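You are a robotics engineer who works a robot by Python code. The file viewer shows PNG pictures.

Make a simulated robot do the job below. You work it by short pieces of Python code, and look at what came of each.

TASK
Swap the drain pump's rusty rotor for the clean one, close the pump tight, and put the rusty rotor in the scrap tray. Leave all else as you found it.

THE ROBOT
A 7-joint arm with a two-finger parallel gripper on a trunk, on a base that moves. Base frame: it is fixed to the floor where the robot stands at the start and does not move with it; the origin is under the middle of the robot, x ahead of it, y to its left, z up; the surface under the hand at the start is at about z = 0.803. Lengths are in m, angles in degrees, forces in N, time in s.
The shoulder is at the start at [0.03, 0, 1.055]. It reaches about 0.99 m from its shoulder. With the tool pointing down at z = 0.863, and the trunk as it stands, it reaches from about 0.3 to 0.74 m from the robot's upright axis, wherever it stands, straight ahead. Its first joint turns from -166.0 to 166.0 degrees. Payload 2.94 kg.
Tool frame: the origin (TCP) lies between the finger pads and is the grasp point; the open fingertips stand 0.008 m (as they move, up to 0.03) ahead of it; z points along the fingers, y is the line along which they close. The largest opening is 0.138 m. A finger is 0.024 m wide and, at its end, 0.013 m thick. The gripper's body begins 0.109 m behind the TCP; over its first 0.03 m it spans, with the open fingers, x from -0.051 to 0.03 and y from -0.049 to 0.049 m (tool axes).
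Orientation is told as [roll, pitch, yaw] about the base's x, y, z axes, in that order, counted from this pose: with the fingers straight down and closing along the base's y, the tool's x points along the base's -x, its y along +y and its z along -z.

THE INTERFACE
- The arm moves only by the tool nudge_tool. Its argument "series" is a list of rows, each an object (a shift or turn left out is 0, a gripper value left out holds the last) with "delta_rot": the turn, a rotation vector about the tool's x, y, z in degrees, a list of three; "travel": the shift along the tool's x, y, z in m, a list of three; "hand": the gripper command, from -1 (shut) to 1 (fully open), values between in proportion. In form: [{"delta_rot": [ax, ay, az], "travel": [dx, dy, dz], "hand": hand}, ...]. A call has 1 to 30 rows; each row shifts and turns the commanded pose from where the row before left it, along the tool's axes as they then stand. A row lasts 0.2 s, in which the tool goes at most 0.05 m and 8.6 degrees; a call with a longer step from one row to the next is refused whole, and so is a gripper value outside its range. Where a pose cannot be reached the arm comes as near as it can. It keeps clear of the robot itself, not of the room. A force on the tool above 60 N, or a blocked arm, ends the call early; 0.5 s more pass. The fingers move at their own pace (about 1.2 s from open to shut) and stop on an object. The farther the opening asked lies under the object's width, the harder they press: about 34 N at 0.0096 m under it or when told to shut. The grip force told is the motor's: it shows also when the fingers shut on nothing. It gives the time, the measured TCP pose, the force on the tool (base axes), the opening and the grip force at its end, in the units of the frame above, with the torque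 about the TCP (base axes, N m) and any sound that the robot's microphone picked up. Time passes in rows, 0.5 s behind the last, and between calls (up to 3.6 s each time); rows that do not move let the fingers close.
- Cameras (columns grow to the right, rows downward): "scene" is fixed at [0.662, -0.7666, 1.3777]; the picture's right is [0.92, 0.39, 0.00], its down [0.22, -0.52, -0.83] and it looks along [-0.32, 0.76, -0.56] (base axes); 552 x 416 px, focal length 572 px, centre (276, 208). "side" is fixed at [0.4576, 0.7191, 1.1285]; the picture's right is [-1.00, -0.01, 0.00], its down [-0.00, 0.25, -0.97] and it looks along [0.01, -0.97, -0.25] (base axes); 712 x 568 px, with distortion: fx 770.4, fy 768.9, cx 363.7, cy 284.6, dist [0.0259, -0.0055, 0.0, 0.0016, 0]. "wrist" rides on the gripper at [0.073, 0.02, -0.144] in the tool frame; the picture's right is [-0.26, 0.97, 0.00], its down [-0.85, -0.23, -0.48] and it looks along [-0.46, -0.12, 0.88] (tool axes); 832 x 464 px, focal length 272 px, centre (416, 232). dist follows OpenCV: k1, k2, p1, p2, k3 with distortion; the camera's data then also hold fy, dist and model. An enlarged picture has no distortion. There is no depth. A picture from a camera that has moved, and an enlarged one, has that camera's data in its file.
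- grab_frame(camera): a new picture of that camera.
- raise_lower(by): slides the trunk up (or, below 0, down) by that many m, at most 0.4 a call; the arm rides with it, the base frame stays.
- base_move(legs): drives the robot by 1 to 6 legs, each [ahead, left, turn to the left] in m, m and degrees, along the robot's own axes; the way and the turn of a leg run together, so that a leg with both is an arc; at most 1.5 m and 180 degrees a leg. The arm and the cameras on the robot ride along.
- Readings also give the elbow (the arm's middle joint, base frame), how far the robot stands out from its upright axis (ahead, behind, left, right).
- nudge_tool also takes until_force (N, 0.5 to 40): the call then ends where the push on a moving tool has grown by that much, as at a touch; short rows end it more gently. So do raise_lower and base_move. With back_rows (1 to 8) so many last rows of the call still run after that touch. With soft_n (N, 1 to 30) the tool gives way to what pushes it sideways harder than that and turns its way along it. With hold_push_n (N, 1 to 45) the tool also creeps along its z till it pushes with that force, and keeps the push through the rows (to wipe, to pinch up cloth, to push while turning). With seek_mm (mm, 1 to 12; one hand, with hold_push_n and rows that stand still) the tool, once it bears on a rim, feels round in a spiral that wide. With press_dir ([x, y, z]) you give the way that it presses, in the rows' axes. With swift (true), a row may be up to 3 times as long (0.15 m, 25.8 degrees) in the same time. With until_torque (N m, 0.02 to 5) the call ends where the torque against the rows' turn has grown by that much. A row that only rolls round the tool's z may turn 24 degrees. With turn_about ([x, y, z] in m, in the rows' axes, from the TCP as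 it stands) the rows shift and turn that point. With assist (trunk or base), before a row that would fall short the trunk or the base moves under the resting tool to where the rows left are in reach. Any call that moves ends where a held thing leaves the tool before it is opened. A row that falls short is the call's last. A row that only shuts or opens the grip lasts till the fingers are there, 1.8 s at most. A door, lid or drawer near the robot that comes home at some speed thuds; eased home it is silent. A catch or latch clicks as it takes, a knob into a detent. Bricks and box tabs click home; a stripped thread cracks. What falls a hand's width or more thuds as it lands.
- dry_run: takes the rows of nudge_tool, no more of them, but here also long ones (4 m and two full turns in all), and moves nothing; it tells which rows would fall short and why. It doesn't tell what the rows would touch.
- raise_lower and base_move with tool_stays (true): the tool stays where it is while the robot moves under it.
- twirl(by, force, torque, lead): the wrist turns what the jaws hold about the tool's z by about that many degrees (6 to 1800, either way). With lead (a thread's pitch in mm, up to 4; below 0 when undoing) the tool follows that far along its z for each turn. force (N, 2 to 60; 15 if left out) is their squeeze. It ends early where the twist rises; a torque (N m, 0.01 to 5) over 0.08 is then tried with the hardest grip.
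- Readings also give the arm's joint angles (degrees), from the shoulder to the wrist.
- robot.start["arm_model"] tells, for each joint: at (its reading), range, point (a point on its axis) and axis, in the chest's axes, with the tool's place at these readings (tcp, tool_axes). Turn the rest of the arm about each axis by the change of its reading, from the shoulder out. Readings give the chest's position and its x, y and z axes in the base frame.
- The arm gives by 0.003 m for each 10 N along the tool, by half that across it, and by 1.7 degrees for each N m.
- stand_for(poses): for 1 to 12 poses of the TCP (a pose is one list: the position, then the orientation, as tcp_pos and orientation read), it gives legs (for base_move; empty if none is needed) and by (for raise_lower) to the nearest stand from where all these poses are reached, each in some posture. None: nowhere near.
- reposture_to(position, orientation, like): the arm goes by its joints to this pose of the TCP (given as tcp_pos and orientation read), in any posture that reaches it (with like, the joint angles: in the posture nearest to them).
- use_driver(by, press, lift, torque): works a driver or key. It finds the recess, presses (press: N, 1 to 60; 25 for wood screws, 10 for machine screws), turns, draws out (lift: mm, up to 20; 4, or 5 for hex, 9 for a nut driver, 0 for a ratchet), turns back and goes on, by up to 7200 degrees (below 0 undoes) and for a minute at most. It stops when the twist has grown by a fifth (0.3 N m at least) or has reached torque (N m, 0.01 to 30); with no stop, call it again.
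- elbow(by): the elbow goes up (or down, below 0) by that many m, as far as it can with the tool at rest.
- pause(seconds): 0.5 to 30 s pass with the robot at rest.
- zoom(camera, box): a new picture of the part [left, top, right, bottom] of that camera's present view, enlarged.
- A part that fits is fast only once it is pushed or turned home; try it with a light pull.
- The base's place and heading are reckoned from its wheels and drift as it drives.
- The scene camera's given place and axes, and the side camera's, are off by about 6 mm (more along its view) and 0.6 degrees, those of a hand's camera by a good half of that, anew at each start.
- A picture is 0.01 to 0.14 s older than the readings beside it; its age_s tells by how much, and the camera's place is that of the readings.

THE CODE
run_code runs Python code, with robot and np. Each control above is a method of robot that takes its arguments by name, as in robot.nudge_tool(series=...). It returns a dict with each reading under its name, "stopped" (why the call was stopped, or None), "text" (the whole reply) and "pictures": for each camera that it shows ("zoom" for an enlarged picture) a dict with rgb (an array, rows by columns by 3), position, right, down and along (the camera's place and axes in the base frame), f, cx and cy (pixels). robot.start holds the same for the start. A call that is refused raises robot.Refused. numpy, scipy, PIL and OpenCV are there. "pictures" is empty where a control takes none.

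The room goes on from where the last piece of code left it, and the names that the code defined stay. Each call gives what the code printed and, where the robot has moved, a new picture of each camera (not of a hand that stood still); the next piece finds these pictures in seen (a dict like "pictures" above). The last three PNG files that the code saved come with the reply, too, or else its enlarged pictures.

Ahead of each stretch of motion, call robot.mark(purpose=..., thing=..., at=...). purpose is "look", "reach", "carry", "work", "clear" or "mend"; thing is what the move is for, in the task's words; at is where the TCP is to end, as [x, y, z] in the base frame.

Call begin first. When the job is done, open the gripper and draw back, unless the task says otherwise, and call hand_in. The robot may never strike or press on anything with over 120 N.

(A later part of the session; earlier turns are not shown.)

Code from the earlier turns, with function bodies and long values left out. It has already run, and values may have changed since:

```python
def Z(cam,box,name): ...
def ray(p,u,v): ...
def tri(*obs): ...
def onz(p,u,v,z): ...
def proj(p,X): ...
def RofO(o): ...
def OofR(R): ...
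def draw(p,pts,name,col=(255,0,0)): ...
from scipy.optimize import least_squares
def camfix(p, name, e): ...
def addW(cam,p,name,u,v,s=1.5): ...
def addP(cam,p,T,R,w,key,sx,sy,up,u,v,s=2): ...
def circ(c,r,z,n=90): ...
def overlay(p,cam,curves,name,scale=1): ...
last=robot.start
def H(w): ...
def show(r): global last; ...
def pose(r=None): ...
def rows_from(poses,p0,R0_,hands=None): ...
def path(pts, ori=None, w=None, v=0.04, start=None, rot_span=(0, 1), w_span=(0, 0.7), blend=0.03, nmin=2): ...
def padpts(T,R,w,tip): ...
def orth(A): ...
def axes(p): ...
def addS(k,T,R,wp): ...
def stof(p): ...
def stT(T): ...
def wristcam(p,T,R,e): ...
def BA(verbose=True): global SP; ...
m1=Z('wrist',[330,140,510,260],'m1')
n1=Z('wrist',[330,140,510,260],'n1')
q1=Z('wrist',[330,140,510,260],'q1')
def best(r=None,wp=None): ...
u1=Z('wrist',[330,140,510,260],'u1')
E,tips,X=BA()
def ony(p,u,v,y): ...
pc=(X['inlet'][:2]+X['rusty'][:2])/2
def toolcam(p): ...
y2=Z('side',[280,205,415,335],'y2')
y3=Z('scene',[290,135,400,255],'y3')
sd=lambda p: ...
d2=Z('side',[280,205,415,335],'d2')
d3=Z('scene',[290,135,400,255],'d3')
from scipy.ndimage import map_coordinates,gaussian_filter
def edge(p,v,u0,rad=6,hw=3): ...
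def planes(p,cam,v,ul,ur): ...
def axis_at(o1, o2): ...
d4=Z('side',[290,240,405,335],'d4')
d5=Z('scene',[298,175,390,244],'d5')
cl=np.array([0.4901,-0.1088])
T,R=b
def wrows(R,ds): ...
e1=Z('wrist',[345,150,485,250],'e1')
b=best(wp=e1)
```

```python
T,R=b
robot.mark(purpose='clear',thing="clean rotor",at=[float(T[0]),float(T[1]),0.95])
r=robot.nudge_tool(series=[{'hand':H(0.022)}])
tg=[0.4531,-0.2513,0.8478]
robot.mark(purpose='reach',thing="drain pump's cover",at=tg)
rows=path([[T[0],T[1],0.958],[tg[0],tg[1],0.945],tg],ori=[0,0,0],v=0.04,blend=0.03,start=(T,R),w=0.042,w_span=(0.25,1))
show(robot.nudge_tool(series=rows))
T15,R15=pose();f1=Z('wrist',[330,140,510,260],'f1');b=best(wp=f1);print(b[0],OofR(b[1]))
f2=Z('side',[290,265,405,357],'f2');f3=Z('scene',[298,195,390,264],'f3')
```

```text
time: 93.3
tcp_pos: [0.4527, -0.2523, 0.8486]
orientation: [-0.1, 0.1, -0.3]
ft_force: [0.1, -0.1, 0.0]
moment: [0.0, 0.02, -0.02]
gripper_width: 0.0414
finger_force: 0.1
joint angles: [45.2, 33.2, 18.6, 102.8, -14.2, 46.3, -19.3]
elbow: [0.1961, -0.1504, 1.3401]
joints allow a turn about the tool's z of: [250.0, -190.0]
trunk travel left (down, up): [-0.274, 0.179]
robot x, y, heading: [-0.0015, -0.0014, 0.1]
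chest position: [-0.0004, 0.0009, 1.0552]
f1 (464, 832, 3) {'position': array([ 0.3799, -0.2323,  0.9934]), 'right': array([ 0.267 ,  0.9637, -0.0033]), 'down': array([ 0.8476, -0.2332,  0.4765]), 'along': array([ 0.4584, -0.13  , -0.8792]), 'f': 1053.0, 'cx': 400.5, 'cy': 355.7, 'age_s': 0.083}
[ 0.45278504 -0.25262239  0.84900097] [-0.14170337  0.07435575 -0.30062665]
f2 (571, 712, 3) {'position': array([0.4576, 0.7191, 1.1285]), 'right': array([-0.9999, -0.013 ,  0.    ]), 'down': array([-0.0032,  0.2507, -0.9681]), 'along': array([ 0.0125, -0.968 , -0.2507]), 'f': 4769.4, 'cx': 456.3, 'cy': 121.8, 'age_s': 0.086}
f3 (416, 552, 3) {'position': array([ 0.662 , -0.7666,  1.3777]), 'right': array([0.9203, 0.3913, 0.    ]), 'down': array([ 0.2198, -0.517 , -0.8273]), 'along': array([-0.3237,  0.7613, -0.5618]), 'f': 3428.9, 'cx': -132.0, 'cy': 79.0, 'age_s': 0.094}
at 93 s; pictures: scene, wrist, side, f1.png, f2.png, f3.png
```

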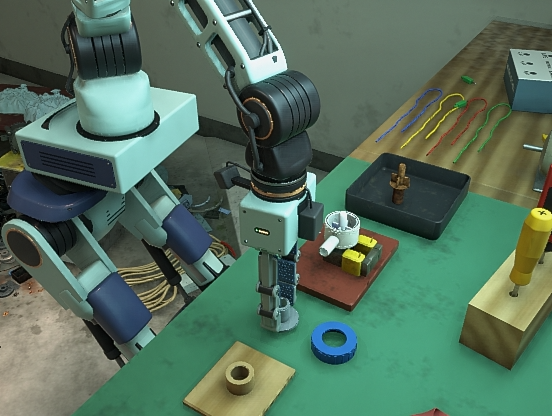

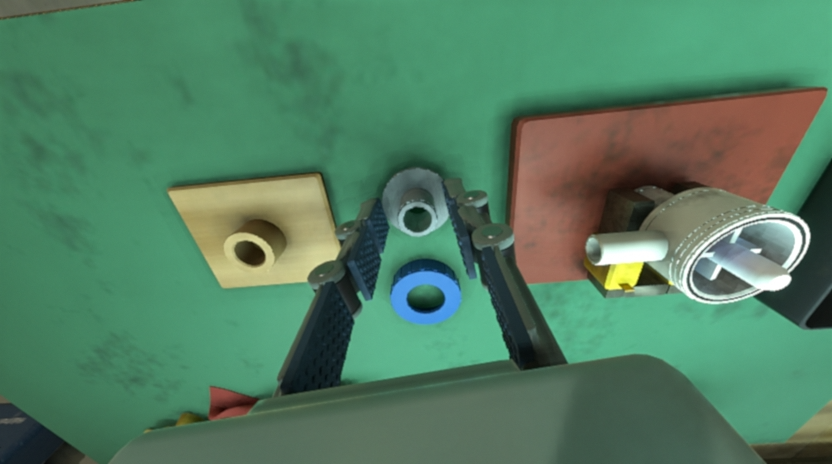

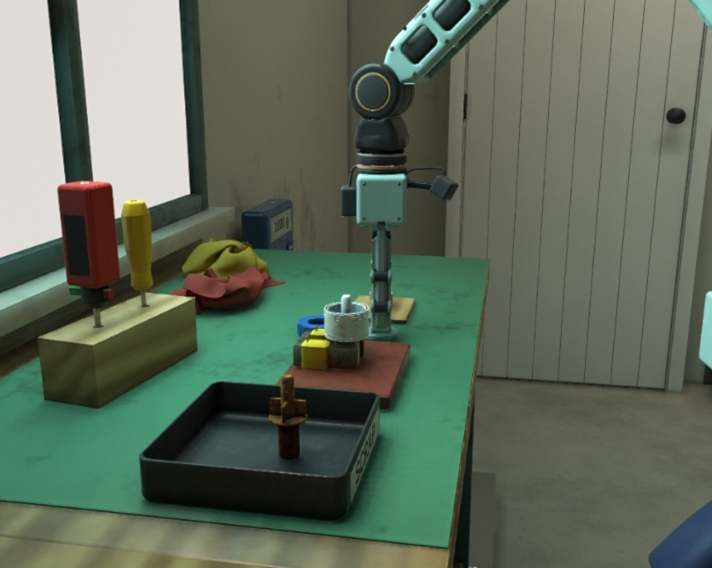

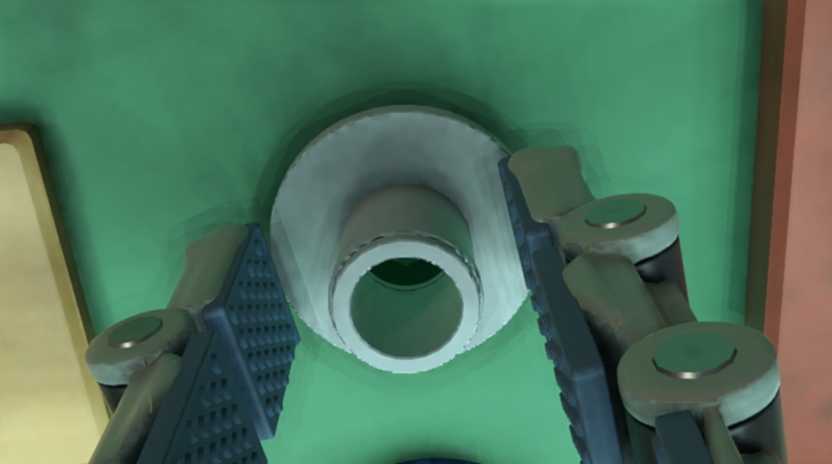

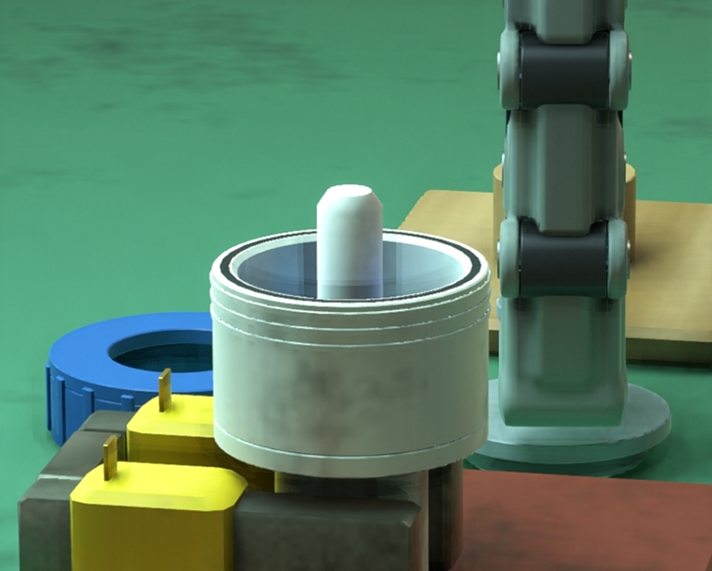

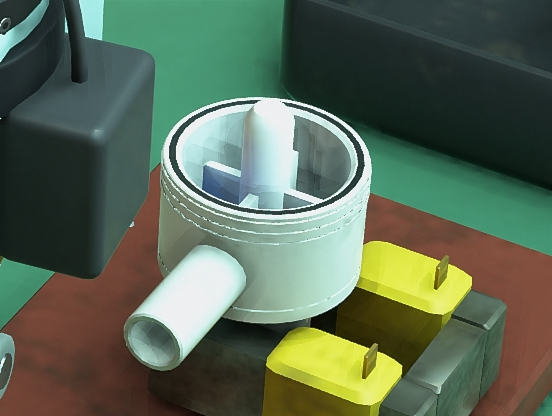

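```python
off=onz(toolcam(f1),407,307,0.0097+0.001)-onz(toolcam(u1),396,303,0.0097);print(off.round(4))
T,R=b
robot.mark(purpose='reach',thing="drain pump's cover",at=[0.4535,-0.2513,0.8478])
show(robot.nudge_tool(series=[{'travel':[float(a) for a in off],'hand':H(0.014)},{'hand':H(0.014)},{}]))
T,R=best()
if 0.021<last['gripper_width']<0.027:
    robot.mark(purpose='carry',thing="drain pump's cover",at=[0.4908,-0.1074,0.9265])
    rows=path([[T[0],T[1],0.972],[0.4908,-0.1074,0.966]],v=0.04,start=(T,R),blend=0.05)
    show(robot.nudge_tool(series=rows))
    i1=Z('wrist',[330,140,510,260],'i1');b=best(wp=i1);print(b[0],OofR(b[1]))
    i2=Z('side',[290,235,405,345],'i2');i3=Z('scene',[298,175,390,244],'i3')
    cl=pc
    overlay(i2,'side',[circ(pc,.0245,.8872,40),circ(cl,.0245,.9312,40),circ(cl,.0197,.922,40)],'i2',1.3)
    overlay(i3,'scene',[circ(pc,.0245,.8872,40),circ(cl,.0245,.9312,40),circ(cl,.0197,.922,40)],'i3',2)
```

```text
[-0.0016  0.0014  0.001 ]
time: 93.9
tcp_pos: [0.4548, -0.2503, 0.8487]
orientation: [-0.1, 0.1, -0.2]
ft_force: [-0.6, -0.3, 0.4]
mean force: [0.19, 0.24, 0.74]
moment: [-0.04, -0.03, -0.02]
gripper_width: 0.0235
finger_force: 30.3
joint angles: [44.8, 33.4, 18.6, 102.7, -14.2, 46.2, -18.9]
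elbow: [0.195, -0.15, 1.3378]
joints allow a turn about the tool's z of: [250.0, -190.0]
trunk travel left (down, up): [-0.274, 0.179]
robot x, y, heading: [-0.0015, -0.0014, 0.1]
chest position: [-0.0005, 0.0008, 1.0552]
time: 96.1
tcp_pos: [0.4875, -0.106, 0.9668]
orientation: [-0.2, 0.1, -0.3]
ft_force: [0.5, 0.0, -0.5]
moment: [0.03, -0.01, -0.01]
gripper_width: 0.0235
finger_force: 31.0
joint angles: [32.1, 20.7, 23.6, 100.8, -9.5, 60.5, -4.8]
elbow: [0.1691, -0.0722, 1.3788]
joints allow a turn about the tool's z of: [190.0, -210.0]
trunk travel left (down, up): [-0.274, 0.179]
robot x, y, heading: [-0.0015, -0.0014, 0.1]
chest position: [-0.0004, 0.0009, 1.0552]
i1 (464, 832, 3) {'position': array([ 0.4142, -0.0869,  1.1097]), 'right': array([ 0.2668,  0.9637, -0.0025]), 'down': array([ 0.8488, -0.2338,  0.4743]), 'along': array([ 0.4565, -0.1287, -0.8804]), 'f': 1053.0, 'cx': 400.5, 'cy': 355.7, 'age_s': 0.09}
[ 0.48717655 -0.10666335  0.96615535] [-0.15094244  0.13822638 -0.29607093]
i2 (571, 712, 3) {'position': array([0.4576, 0.7191, 1.1285]), 'right': array([-0.9999, -0.013 ,  0.    ]), 'down': array([-0.0032,  0.2507, -0.9681]), 'along': array([ 0.0125, -0.968 , -0.2507]), 'f': 3988.9, 'cx': 439.8, 'cy': 257.4, 'age_s': 0.092}
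i3 (416, 552, 3) {'position': array([ 0.662 , -0.7666,  1.3777]), 'right': array([0.9203, 0.3913, 0.    ]), 'down': array([ 0.2198, -0.517 , -0.8273]), 'along': array([-0.3237,  0.7613, -0.5618]), 'f': 3428.9, 'cx': -132.0, 'cy': 199.0, 'age_s': 0.101}
at 96 s; pictures: scene, wrist, side, i1.png, i2.png, i3.png
```

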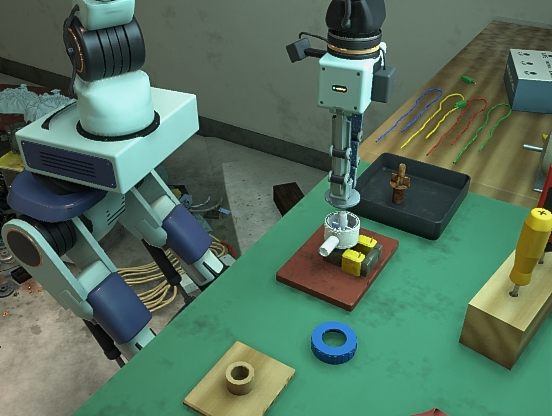

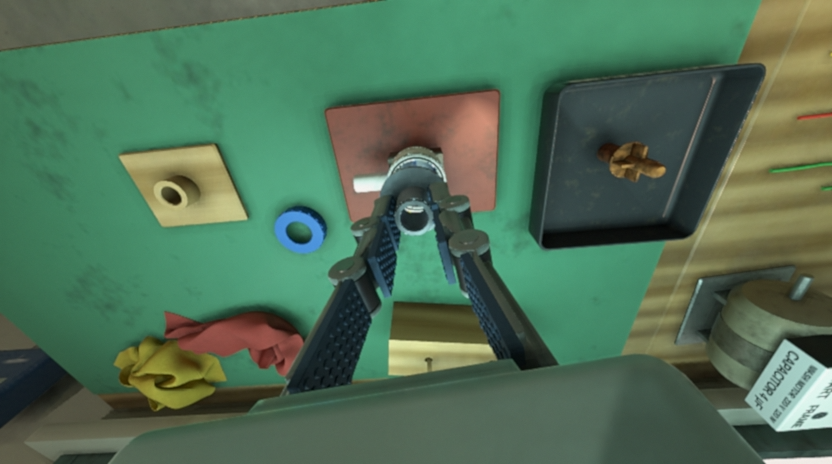

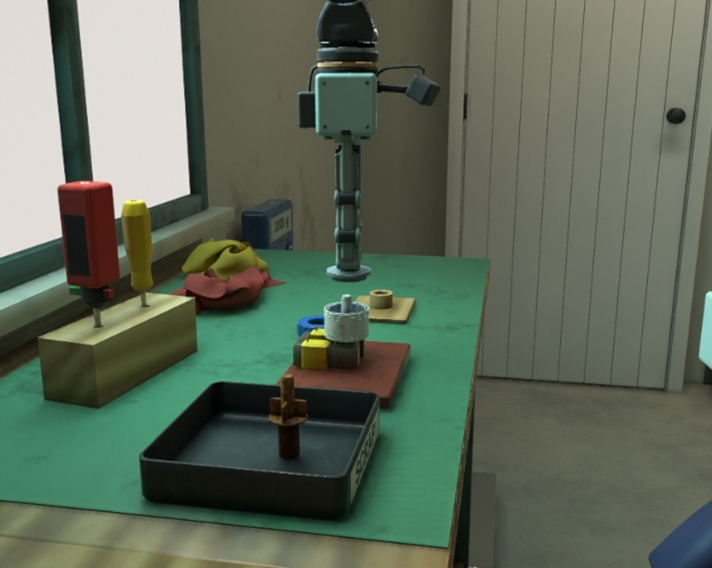

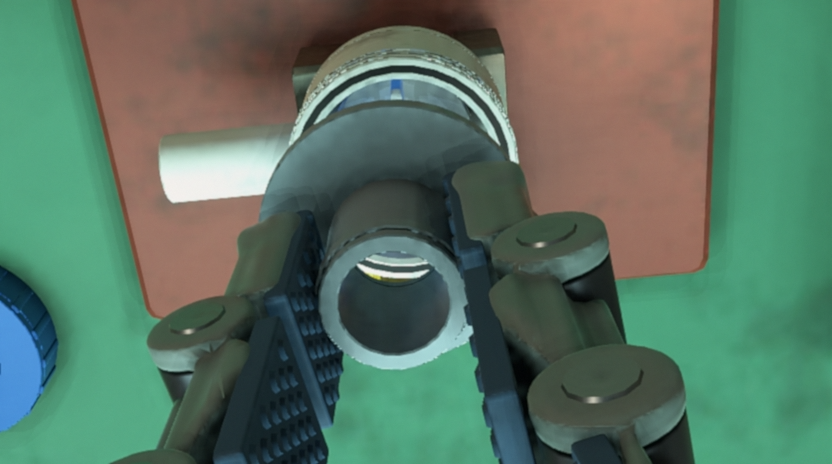

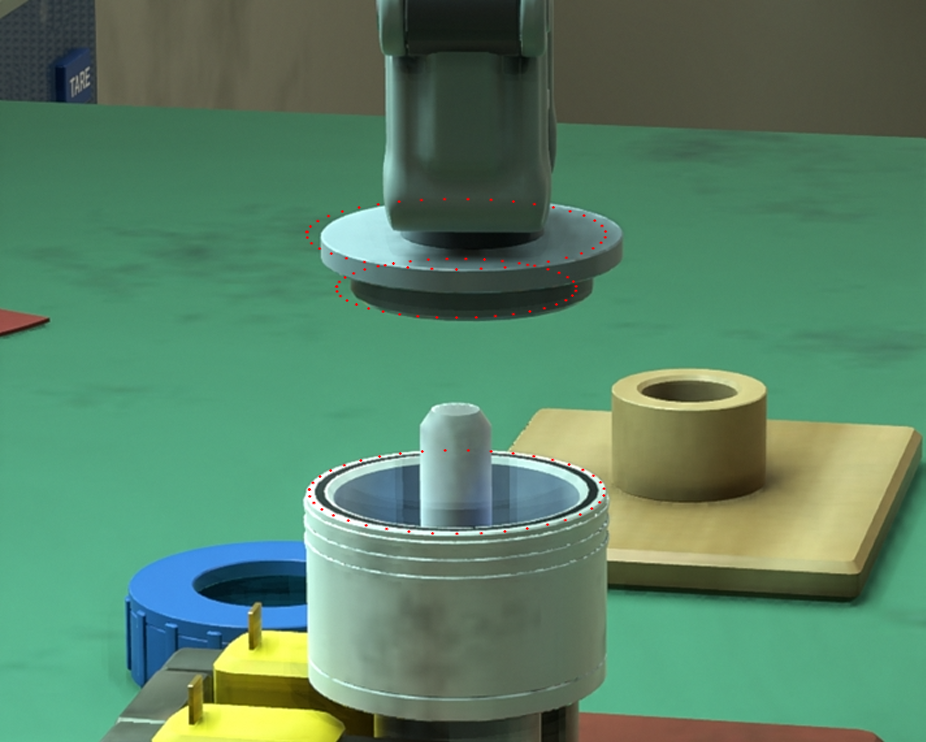

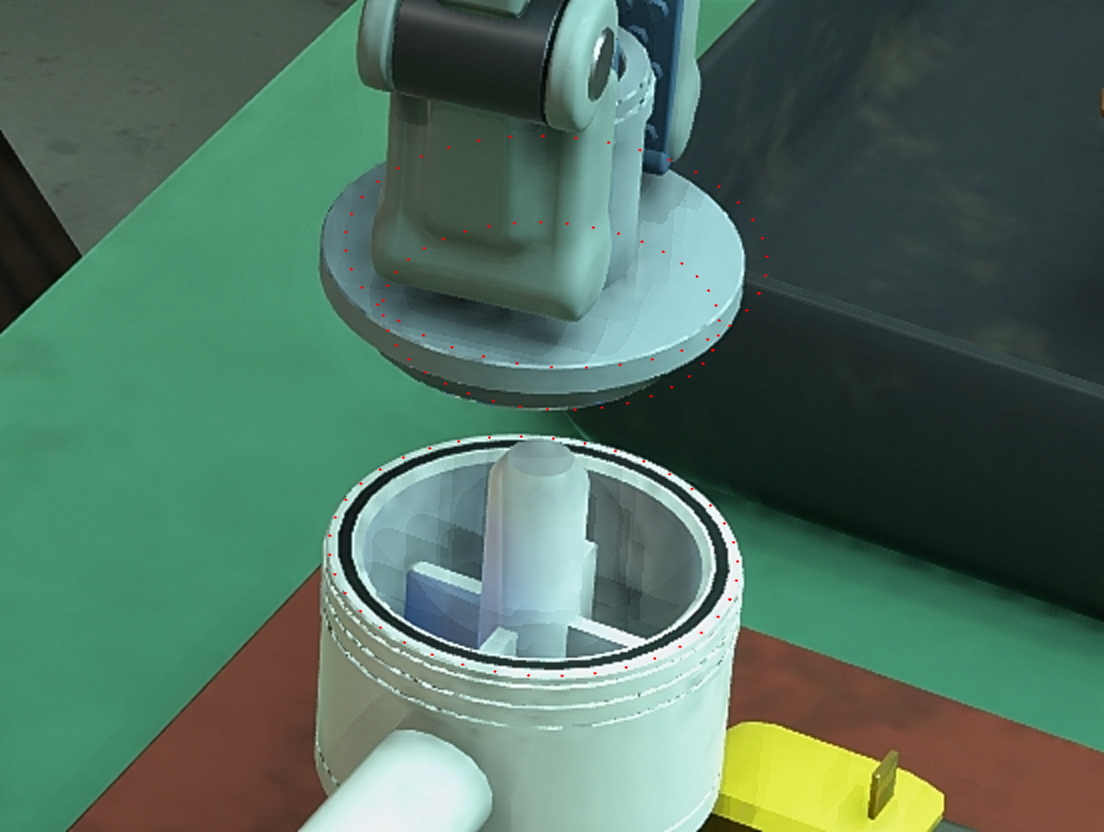

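```python
T,R=b
robot.mark(purpose='carry',thing="drain pump's cover",at=[0.4903,-0.1065,0.927])
show(robot.nudge_tool(series=wrows(R,[(.0025,.0005,-.012),(0,0,-.014),(0,0,-.005),(0,0,-.004)]+[(0,0,-.0015)]*5),until_force=6))
j1=Z('wrist',[330,140,510,260],'j1');b=best(wp=j1);print(b[0],OofR(b[1]))
j2=Z('side',[290,255,405,355],'j2');j3=Z('scene',[298,195,390,264],'j3')
```

```text
time: 99.4
tcp_pos: [0.4921, -0.1077, 0.9257]
orientation: [-0.1, 0.1, -0.3]
ft_force: [0.1, 0.1, 0.7]
moment: [0.0, -0.01, -0.03]
gripper_width: 0.0235
finger_force: 29.8
joint angles: [32.3, 24.3, 24.3, 103.0, -12.0, 55.3, -2.8]
elbow: [0.1868, -0.0836, 1.3729]
joints allow a turn about the tool's z of: [230.0, -210.0]
trunk travel left (down, up): [-0.275, 0.179]
robot x, y, heading: [-0.0015, -0.0014, 0.1]
chest position: [0.0002, -0.0002, 1.0539]
stopped in row 9: the force on the tool changed by as much as was asked; the commanded pose now lies on the row's line, as far along as the tool got
j1 (464, 832, 3) {'position': array([ 0.4189, -0.0865,  1.0706]), 'right': array([ 0.2666,  0.9638, -0.002 ]), 'down': array([ 0.8481, -0.2335,  0.4757]), 'along': array([ 0.458 , -0.1285, -0.8796]), 'f': 1053.0, 'cx': 400.5, 'cy': 355.7, 'age_s': 0.105}
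[ 0.49194989 -0.10729944  0.92611566] [-0.09947662  0.09040586 -0.28753257]
j2 (571, 712, 3) {'position': array([0.4576, 0.7191, 1.1285]), 'right': array([-0.9999, -0.013 ,  0.    ]), 'down': array([-0.0032,  0.2507, -0.9681]), 'along': array([ 0.0125, -0.968 , -0.2507]), 'f': 4390.1, 'cx': 448.3, 'cy': 168.8, 'age_s': 0.074}
j3 (416, 552, 3) {'position': array([ 0.662 , -0.7666,  1.3777]), 'right': array([0.9203, 0.3913, 0.    ]), 'down': array([ 0.2198, -0.517 , -0.8273]), 'along': array([-0.3237,  0.7613, -0.5618]), 'f': 3428.9, 'cx': -132.0, 'cy': 79.0, 'age_s': 0.082}
at 99 s; pictures: scene, wrist, side, j1.png, j2.png, j3.png
```

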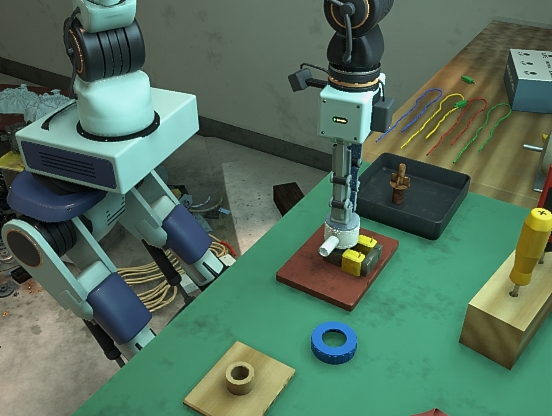

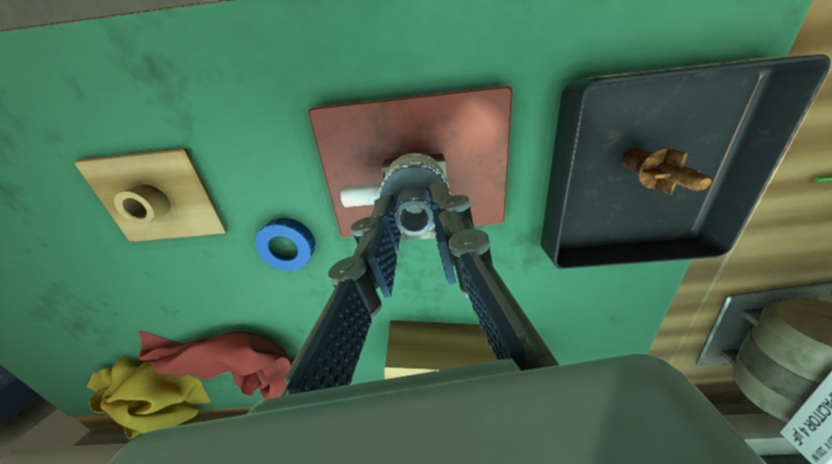

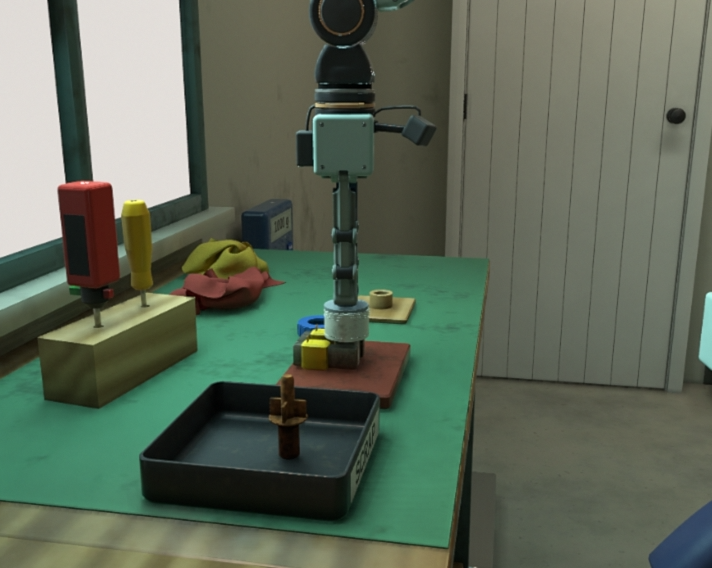

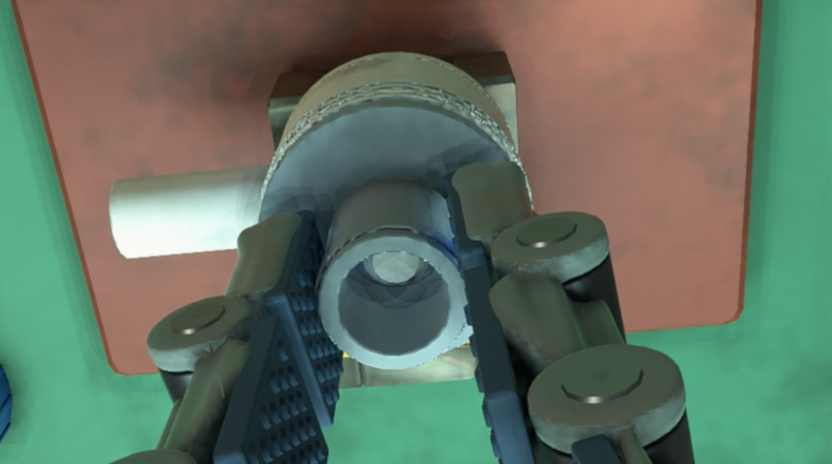

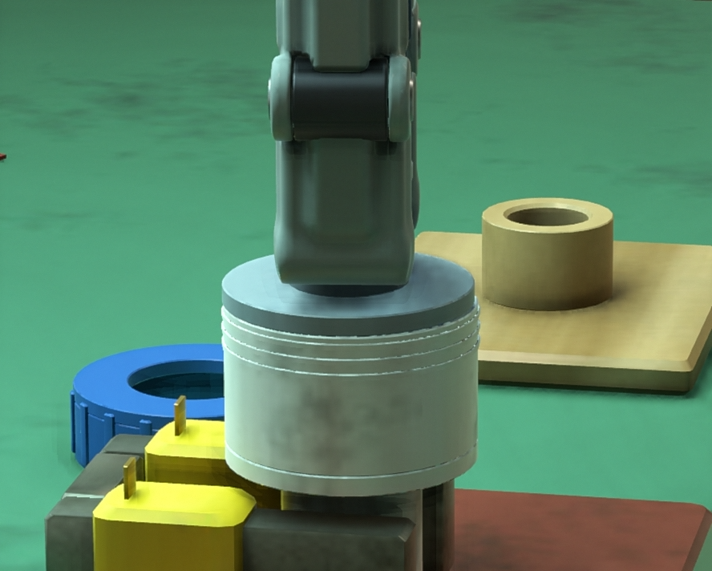

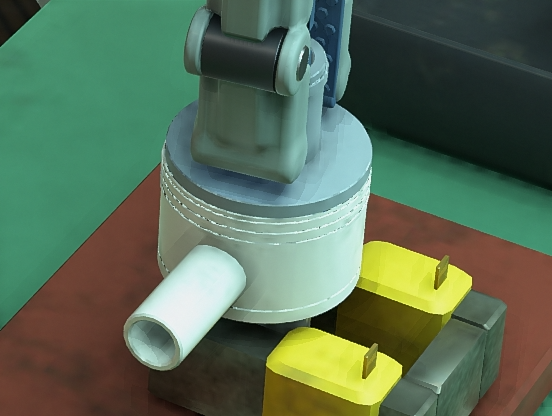

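```python
T,R=b
robot.mark(purpose='clear',thing="drain pump's cover",at=[float(T[0]),float(T[1]),0.965])
r=robot.nudge_tool(series=[{'hand':H(0.036)}])
tg=[0.5345,-0.2654,0.8365]
robot.mark(purpose='reach',thing="drain pump's ring nut",at=tg)
rows=path([[T[0],T[1],0.975],[tg[0],tg[1],0.955],tg],ori=[0,0,90],v=0.04,blend=0.03,start=(T,R),w=0.074,w_span=(0.15,1),rot_span=(0.08,0.88))
print(len(rows),robot.dry_run(series=rows)['text'])
show(robot.nudge_tool(series=rows))
l1=Z('wrist',[330,140,510,260],'l1');b=best(wp=l1);print(b[0],OofR(b[1]))
l2=Z('side',[290,262,405,358],'l2');l3=Z('scene',[288,300,380,375],'l3')
```

```text
14 every row is in reach
time: 103.2
tcp_pos: [0.5362, -0.2656, 0.8369]
orientation: [0.0, 0.4, 90.2]
ft_force: [0.4, -0.6, 0.1]
moment: [-0.03, -0.01, -0.04]
gripper_width: 0.0738
finger_force: 0.1
joint angles: [49.6, 48.2, 34.5, 84.1, -30.6, 57.2, -97.5]
elbow: [0.2304, -0.2061, 1.274]
joints allow a turn about the tool's z of: [320.0, -90.0]
trunk travel left (down, up): [-0.275, 0.179]
robot x, y, heading: [-0.0015, -0.0014, 0.1]
chest position: [0.0001, -0.0001, 1.0538]
l1 (464, 832, 3) {'position': array([ 0.5169, -0.3377,  0.982 ]), 'right': array([-0.9656,  0.26  , -0.0024]), 'down': array([0.2282, 0.852 , 0.4713]), 'along': array([ 0.1245,  0.4545, -0.882 ]), 'f': 1053.0, 'cx': 400.5, 'cy': 355.7, 'age_s': 0.081}
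[ 0.53643165 -0.26548815  0.83722643] [-2.17245469e-02  3.82030094e-01  9.01577876e+01]
l2 (571, 712, 3) {'position': array([0.4576, 0.7191, 1.1285]), 'right': array([-0.9999, -0.013 ,  0.    ]), 'down': array([-0.0032,  0.2507, -0.9681]), 'along': array([ 0.0125, -0.968 , -0.2507]), 'f': 4573.3, 'cx': 452.2, 'cy': 134.1, 'age_s': 0.084}
l3 (416, 552, 3) {'position': array([ 0.662 , -0.7666,  1.3777]), 'right': array([0.9203, 0.3913, 0.    ]), 'down': array([ 0.2198, -0.517 , -0.8273]), 'along': array([-0.3237,  0.7613, -0.5618]), 'f': 3169.8, 'cx': -45.7, 'cy': -510.3, 'age_s': 0.092}
at 103 s; pictures: scene, wrist, side, l1.png, l2.png, l3.png
```

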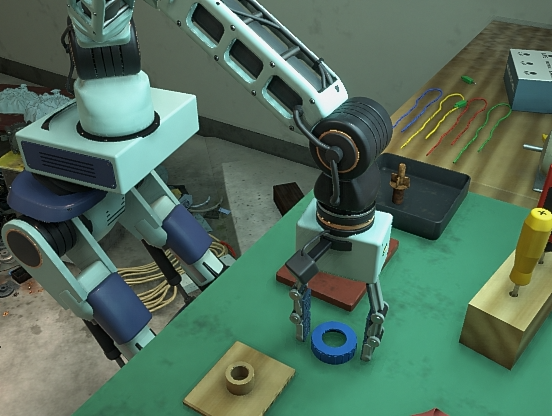

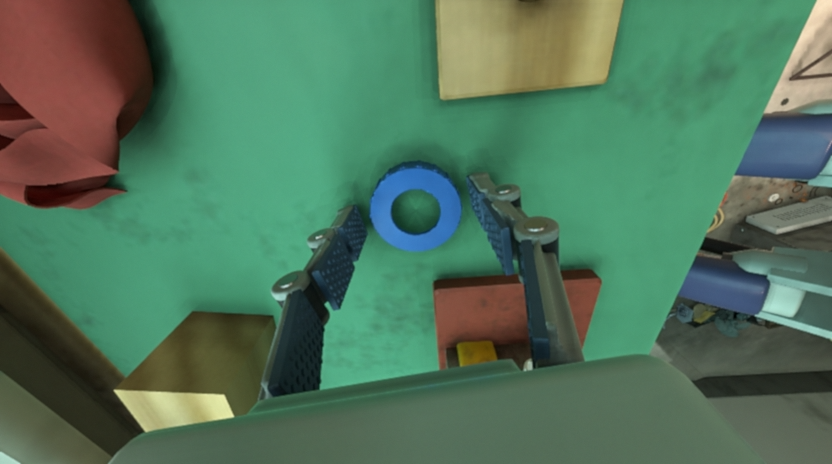

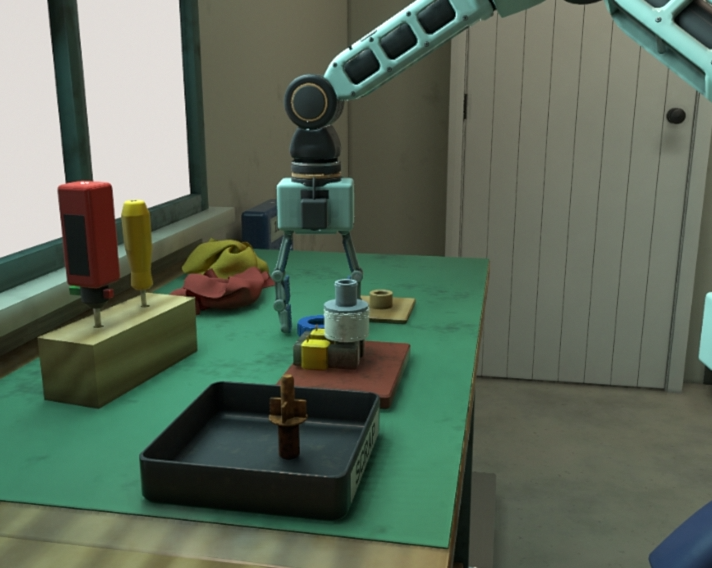

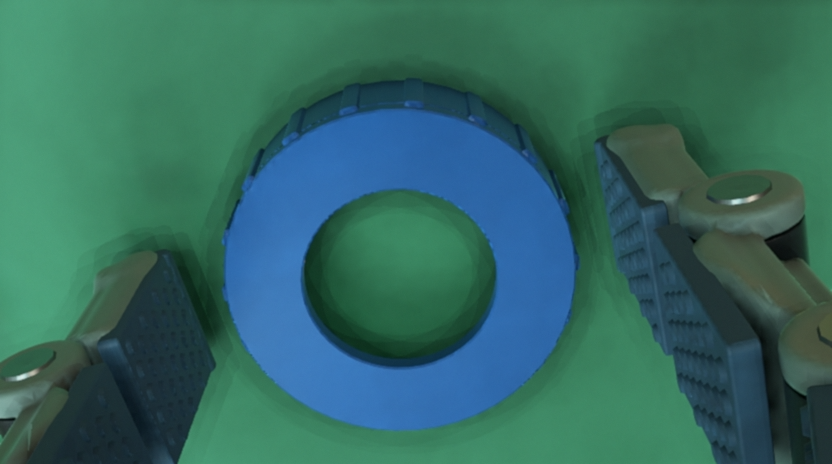

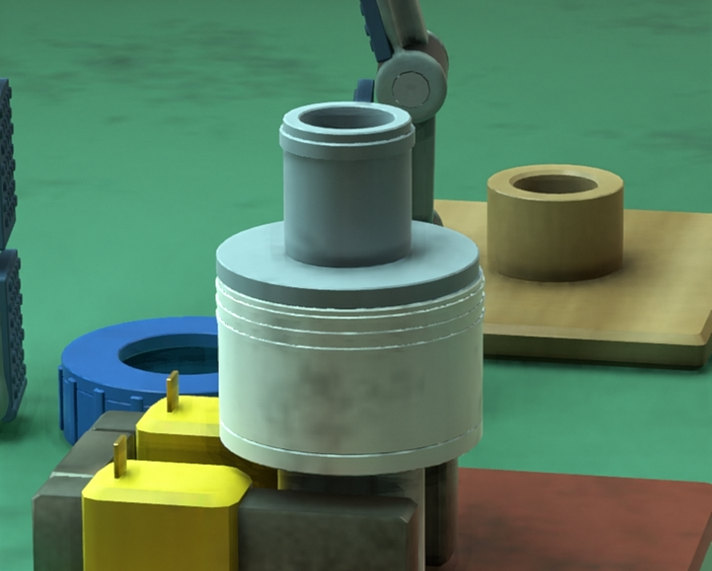

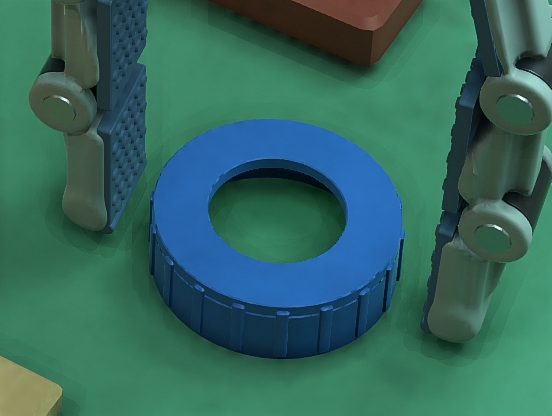

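```python
off=onz(toolcam(l1),400.5,270,0.015+0.0016)-onz(toolcam(q1),393.5,276,0.015);print(off.round(4))
T,R=b
Rg=RofO([0,0,90.1])
robot.mark(purpose='reach',thing="drain pump's ring nut",at=[0.5345,-0.2654,0.8355])
row=rows_from([(T+R@off+np.array([-0.0001,0,0.0002]),Rg)],T,R)[0];row['hand']=H(0.046)
show(robot.nudge_tool(series=[row,{'hand':H(0.046)},{}]))
o1=Z('wrist',[330,140,510,260],'o1');T,R=best(wp=o1);print(T,OofR(R))
if 0.055<last['gripper_width']<0.06:
    robot.mark(purpose='carry',thing="drain pump's ring nut",at=[0.4908,-0.1074,0.915])
    rows=path([[T[0],T[1],0.975],[0.4908,-0.1074,0.98],[0.4908,-0.1074,0.957]],v=0.04,start=(T,R),blend=0.04)
    show(robot.nudge_tool(series=rows))
    o2=Z('wrist',[330,140,510,260],'o2');b=best(wp=o2);print(b[0],OofR(b[1]))
    o3=Z('side',[290,240,405,335],'o3');o4=Z('scene',[298,175,390,244],'o4')
    zb=b[0][2]-0.0322
    cur=[circ(pc,.0245,.8915,40),circ(pc,.0285,zb,40),circ(pc,.0285,zb+.017,40)]
    overlay(o3,'side',cur,'o3',1.3);overlay(o4,'scene',cur,'o4',2)
```

```text
[0.     0.0012 0.0016]
time: 103.9
tcp_pos: [0.5349, -0.2643, 0.836]
orientation: [0.2, -0.1, 90.3]
ft_force: [0.7, 0.9, 1.5]
mean force: [0.67, 0.72, 1.44]
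moment: [0.04, 0.02, -0.06]
gripper_width: 0.0571
finger_force: 33.7
joint angles: [49.8, 48.4, 34.7, 84.0, -30.3, 57.4, -97.8]
elbow: [0.2334, -0.2058, 1.2692]
joints allow a turn about the tool's z of: [320.0, -90.0]
trunk travel left (down, up): [-0.275, 0.179]
robot x, y, heading: [-0.0015, -0.0014, 0.1]
chest position: [0.0002, -0.0001, 1.0538]
o1 (464, 832, 3) {'position': array([ 0.5154, -0.3371,  0.9791]), 'right': array([-0.9659,  0.2589,  0.0041]), 'down': array([0.2297, 0.8496, 0.4748]), 'along': array([ 0.1195,  0.4595, -0.8801]), 'f': 1053.0, 'cx': 400.5, 'cy': 355.7, 'age_s': 0.095}
[ 0.53461779 -0.26412799  0.83547768] [ 2.26289202e-01 -2.69916767e-02  9.02399558e+01]
time: 106.5
tcp_pos: [0.4909, -0.1071, 0.9555]
orientation: [-0.2, -0.3, 90.2]
ft_force: [-0.2, 0.1, -0.1]
moment: [0.0, 0.01, 0.04]
gripper_width: 0.0571
finger_force: 34.1
joint angles: [47.8, 25.6, 44.0, 101.2, -19.7, 61.1, -87.1]
elbow: [0.1626, -0.1146, 1.3657]
joints allow a turn about the tool's z of: [280.0, -120.0]
trunk travel left (down, up): [-0.275, 0.179]
robot x, y, heading: [-0.0015, -0.0014, 0.1]
chest position: [0.0003, -0.0002, 1.0542]
o2 (464, 832, 3) {'position': array([ 0.4709, -0.1813,  1.1001]), 'right': array([-9.656e-01,  2.602e-01, -3.000e-04]), 'down': array([0.2277, 0.8459, 0.4822]), 'along': array([ 0.1257,  0.4656, -0.876 ]), 'f': 1053.0, 'cx': 400.5, 'cy': 355.7, 'age_s': 0.086}
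[ 0.4908776  -0.10713178  0.95605068] [-0.15826451 -0.3292584  90.15318205]
o3 (571, 712, 3) {'position': array([0.4576, 0.7191, 1.1285]), 'right': array([-0.9999, -0.013 ,  0.    ]), 'down': array([-0.0032,  0.2507, -0.9681]), 'along': array([ 0.0125, -0.968 , -0.2507]), 'f': 4620.5, 'cx': 453.2, 'cy': 268.2, 'age_s': 0.089}
o4 (416, 552, 3) {'position': array([ 0.662 , -0.7666,  1.3777]), 'right': array([0.9203, 0.3913, 0.    ]), 'down': array([ 0.2198, -0.517 , -0.8273]), 'along': array([-0.3237,  0.7613, -0.5618]), 'f': 3428.9, 'cx': -132.0, 'cy': 199.0, 'age_s': 0.097}
at 107 s; pictures: scene, wrist, side, o2.png, o3.png, o4.png
```

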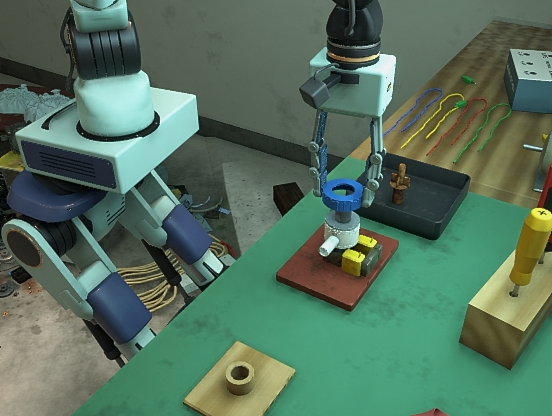

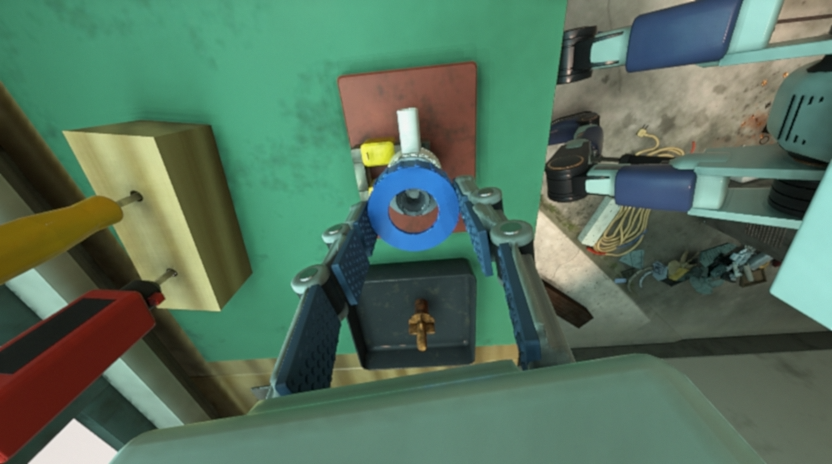

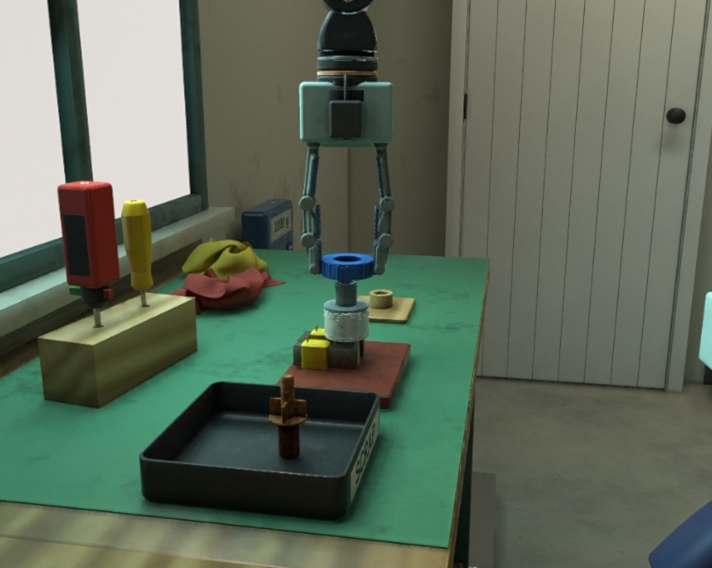

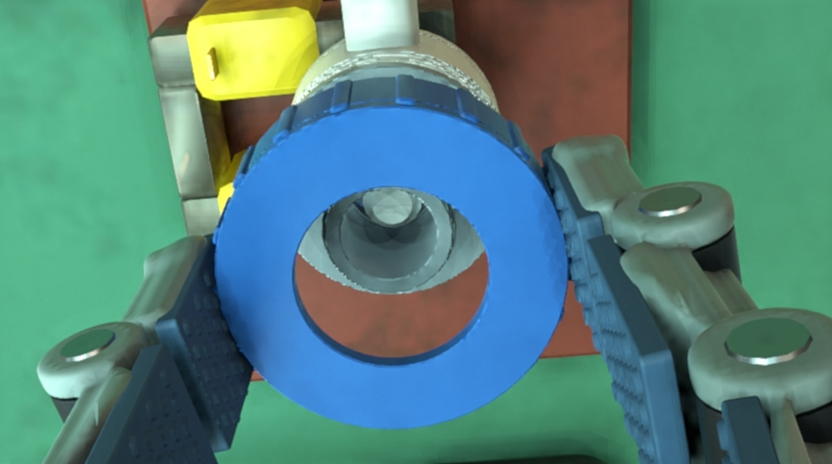

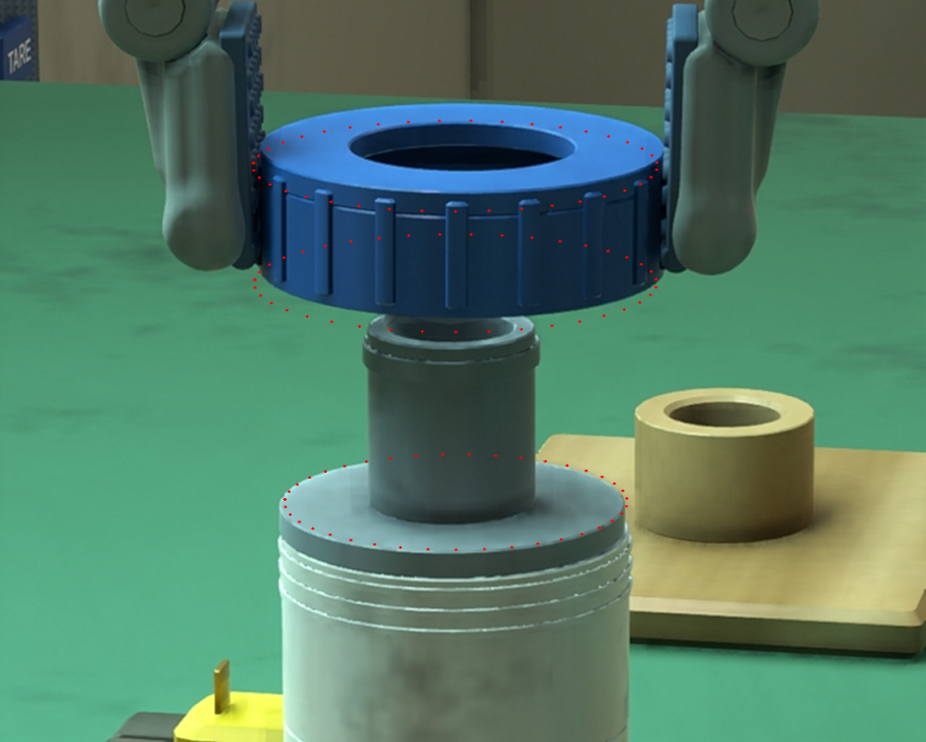

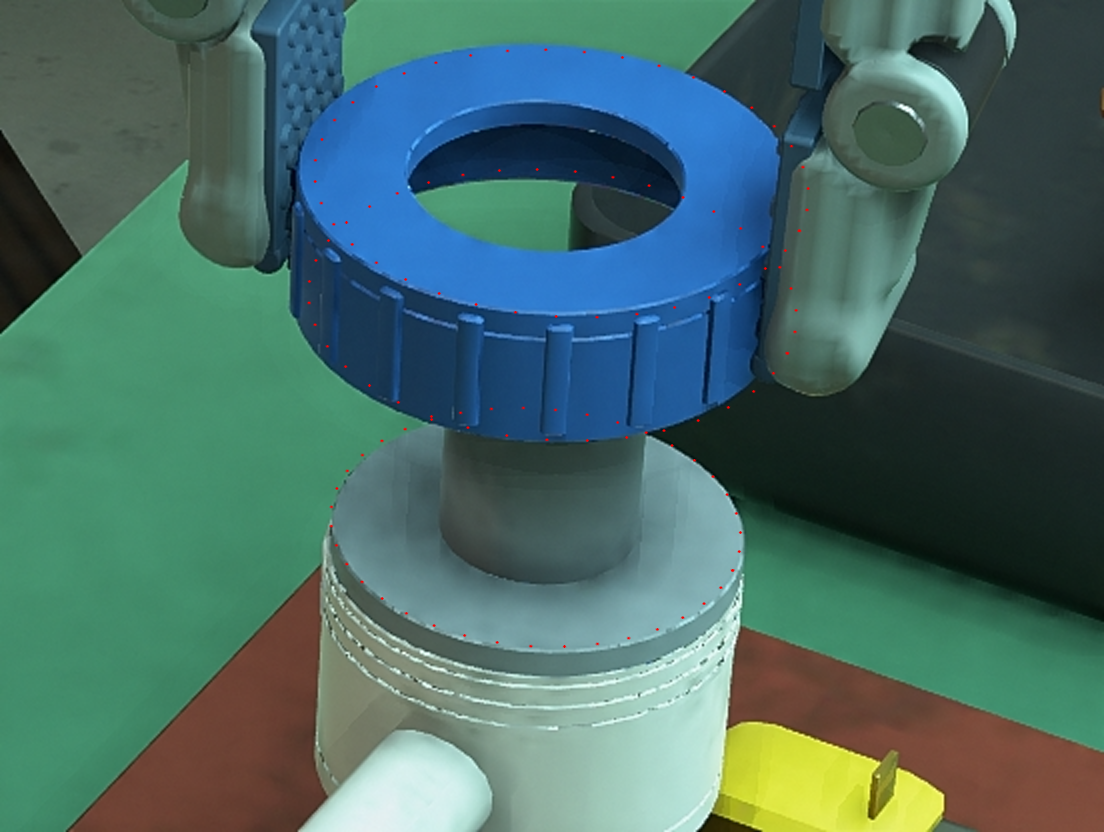

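```python
sn=lambda p:camfix(p,'scene',E['scene'])
rcn,rs=tri((sd(o3),463/1.3,147/1.3),(sn(o4),545/2,177/2));print('ring top centre',rcn,rs)
print('cover flange centre',tri((sd(o3),452.5/1.3,505/1.3),(sn(o4),538/2,529/2)))
for nm,p,u,v in(('first grip',m1,393.5,278),('set down',q1,393.5,276),('now',o2,391,268)):
    print(nm,onz(toolcam(p),u,v,0.0145).round(4))
def ringfit(p,z0=0.0145):
    # fit the bore's top edge in the tool frame
    q=toolcam(p);im=gaussian_filter(p['rgb'].astype(float),(1,1,0))
    return q
print(b[0]-rcn)
```

```text
ring top centre [ 0.4897 -0.1104  0.9427] [array([-0.0001, -0.    ,  0.    ]), array([ 0.0001,  0.    , -0.    ])]
cover flange centre (array([ 0.4912, -0.1074,  0.8909]), [array([-0.0001, -0.    ,  0.    ]), array([ 0.0001,  0.    , -0.    ])])
first grip [0.002  0.0005 0.0145]
set down [0.0024 0.0006 0.0145]
now [0.0038 0.0005 0.0145]
[0.0011776  0.00326822 0.01335068]
at 107 s; pictures: none, as the robot has not moved
```

```python
def fitcirc(views,c0,r0,iters=3,rad=7,fitr=False):
    # views: list of (cam dict, angle list, radius index); circles lie level in the frame of the cams
    x=np.r_[c0,r0].astype(float)
    for it in range(iters):
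        obs=[]
        for q,angs,ri in views:
            im=gaussian_filter(q['rgb'].astype(float),(1,1,0))
            for a in np.radians(angs):
                f=lambda x,a=a,q=q,ri=ri:proj(q,x[:3]+x[3+ri]*np.array([np.cos(a),np.sin(a),0]))
                u=f(x);t=proj(q,x[:3]+x[3+ri]*np.array([np.cos(a+.01),np.sin(a+.01),0]))-u;n=np.array([-t[1],t[0]])/np.linalg.norm(t)
                s=np.arange(-rad,rad+.01,.25);pts=u[None]+s[:,None]*n-.5
                pr=np.stack([map_coordinates(im[:,:,c],[pts[:,1],pts[:,0]],order=1) for c in range(3)],1)
                g=np.linalg.norm(np.gradient(pr,axis=0),axis=1)
                if g.max()>0.8: obs.append((f,u+s[g.argmax()]*n,n))
        def rr(y): return np.r_[[(f(y)-m)@n for f,m,n in obs],(y[3:]-np.array(r0))*(1e3 if fitr else 1e6)]
        s=least_squares(rr,x,x_scale=1e-3,loss='cauchy');x=s.x;rad=max(3,rad-2)
    return x.round(4),len(obs),np.median(np.abs(s.fun)).round(2)
A=np.arange(0,360,6);Ao=np.r_[np.arange(-60,61,5),np.arange(125,236,5)]
print('side+scene',fitcirc([(sd(o3),A,0),(sn(o4),A,0),(sd(o3),A,1),(sn(o4),A,1)],rcn,[.016,.0285],fitr=True))
for nm,p,x0 in(('first grip',m1,.001),('24deg',n1,.001),('set down',q1,.0013),('now',o2,.0027)):
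    print(nm,fitcirc([(toolcam(p),A,0),(toolcam(p),Ao,1)],[x0,.0003,.0145],[.016,.0285]))
```

```text
side+scene (array([ 0.4898, -0.1102,  0.9428,  0.0158,  0.0286]), 240, np.float64(0.51))
first grip (array([ 0.0001, -0.    ,  0.0136,  0.016 ,  0.0285]), 94, np.float64(0.6))
24deg (array([ 0.0001, -0.    ,  0.0136,  0.016 ,  0.0285]), 93, np.float64(0.56))
set down (array([ 0.0002, -0.    ,  0.0139,  0.016 ,  0.0285]), 108, np.float64(0.36))
now (array([ 0.0019, -0.    ,  0.0139,  0.016 ,  0.0285]), 108, np.float64(0.46))
at 107 s; pictures: none, as the robot has not moved
```

```python
T,R=b
Rg=RofO([0.1,-0.05,90.15])
p=T+np.array([.0010,.0028,-.008]);poses=[(p,Rg)]
for d in (.012,.010,.005,.003)+(.0015,)*7:
    p=p+np.array([0,0,-d]);poses.append((p,Rg))
robot.mark(purpose='carry',thing="drain pump's ring nut",at=[0.4915,-0.105,0.914])
show(robot.nudge_tool(series=rows_from(poses,T,R),until_force=4))
r1=Z('wrist',[330,140,510,260],'r1');b=best(wp=r1);print(b[0],OofR(b[1]))
r2=Z('side',[290,255,405,350],'r2');r3=Z('scene',[298,190,390,259],'r3')
print('ring',fitcirc([(sd(r2),A,1),(sn(r3),A,1)],[pc[0],pc[1],b[0][2]-.0135],[.016,.0286]))
print(fitcirc([(toolcam(r1),A,0),(toolcam(r1),Ao,1)],[.0019,0,.0139],[.016,.0285]))
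```

```text
time: 109.4
tcp_pos: [0.4914, -0.105, 0.9137]
orientation: [0.3, -0.1, 90.2]
ft_force: [-0.3, 0.7, 0.0]
moment: [0.01, -0.04, 0.05]
gripper_width: 0.0571
finger_force: 33.7
joint angles: [45.2, 29.2, 41.6, 103.6, -22.8, 56.2, -84.3]
elbow: [0.1863, -0.1231, 1.3542]
joints allow a turn about the tool's z of: [320.0, -120.0]
trunk travel left (down, up): [-0.275, 0.179]
robot x, y, heading: [-0.0015, -0.0014, 0.1]
chest position: [0.0002, -0.0002, 1.0542]
stopped in row 9: the force on the tool changed by as much as was asked; the commanded pose now lies on the row's line, as far along as the tool got
r1 (464, 832, 3) {'position': array([ 0.4715, -0.178 ,  1.0597]), 'right': array([-0.9657,  0.2596,  0.0054]), 'down': array([0.2308, 0.8487, 0.476 ]), 'along': array([ 0.1188,  0.4609, -0.8795]), 'f': 1053.0, 'cx': 400.5, 'cy': 355.7, 'age_s': 0.096}
[ 0.49086931 -0.10481606  0.91467823] [ 3.05452127e-01 -7.41598080e-02  9.01702020e+01]
r2 (571, 712, 3) {'position': array([0.4576, 0.7191, 1.1285]), 'right': array([-0.9999, -0.013 ,  0.    ]), 'down': array([-0.0032,  0.2507, -0.9681]), 'along': array([ 0.0125, -0.968 , -0.2507]), 'f': 4620.5, 'cx': 453.2, 'cy': 177.7, 'age_s': 0.098}
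r3 (416, 552, 3) {'position': array([ 0.662 , -0.7666,  1.3777]), 'right': array([0.9203, 0.3913, 0.    ]), 'down': array([ 0.2198, -0.517 , -0.8273]), 'along': array([-0.3237,  0.7613, -0.5618]), 'f': 3428.9, 'cx': -132.0, 'cy': 109.0, 'age_s': 0.106}
ring (array([ 0.4909, -0.1075,  0.9007,  0.016 ,  0.0286]), 109, np.float64(0.58))
(array([0.0019, 0.    , 0.0138, 0.016 , 0.0285]), 98, np.float64(0.37))
at 109 s; pictures: scene, wrist, side, r1.png, r2.png, r3.png
```

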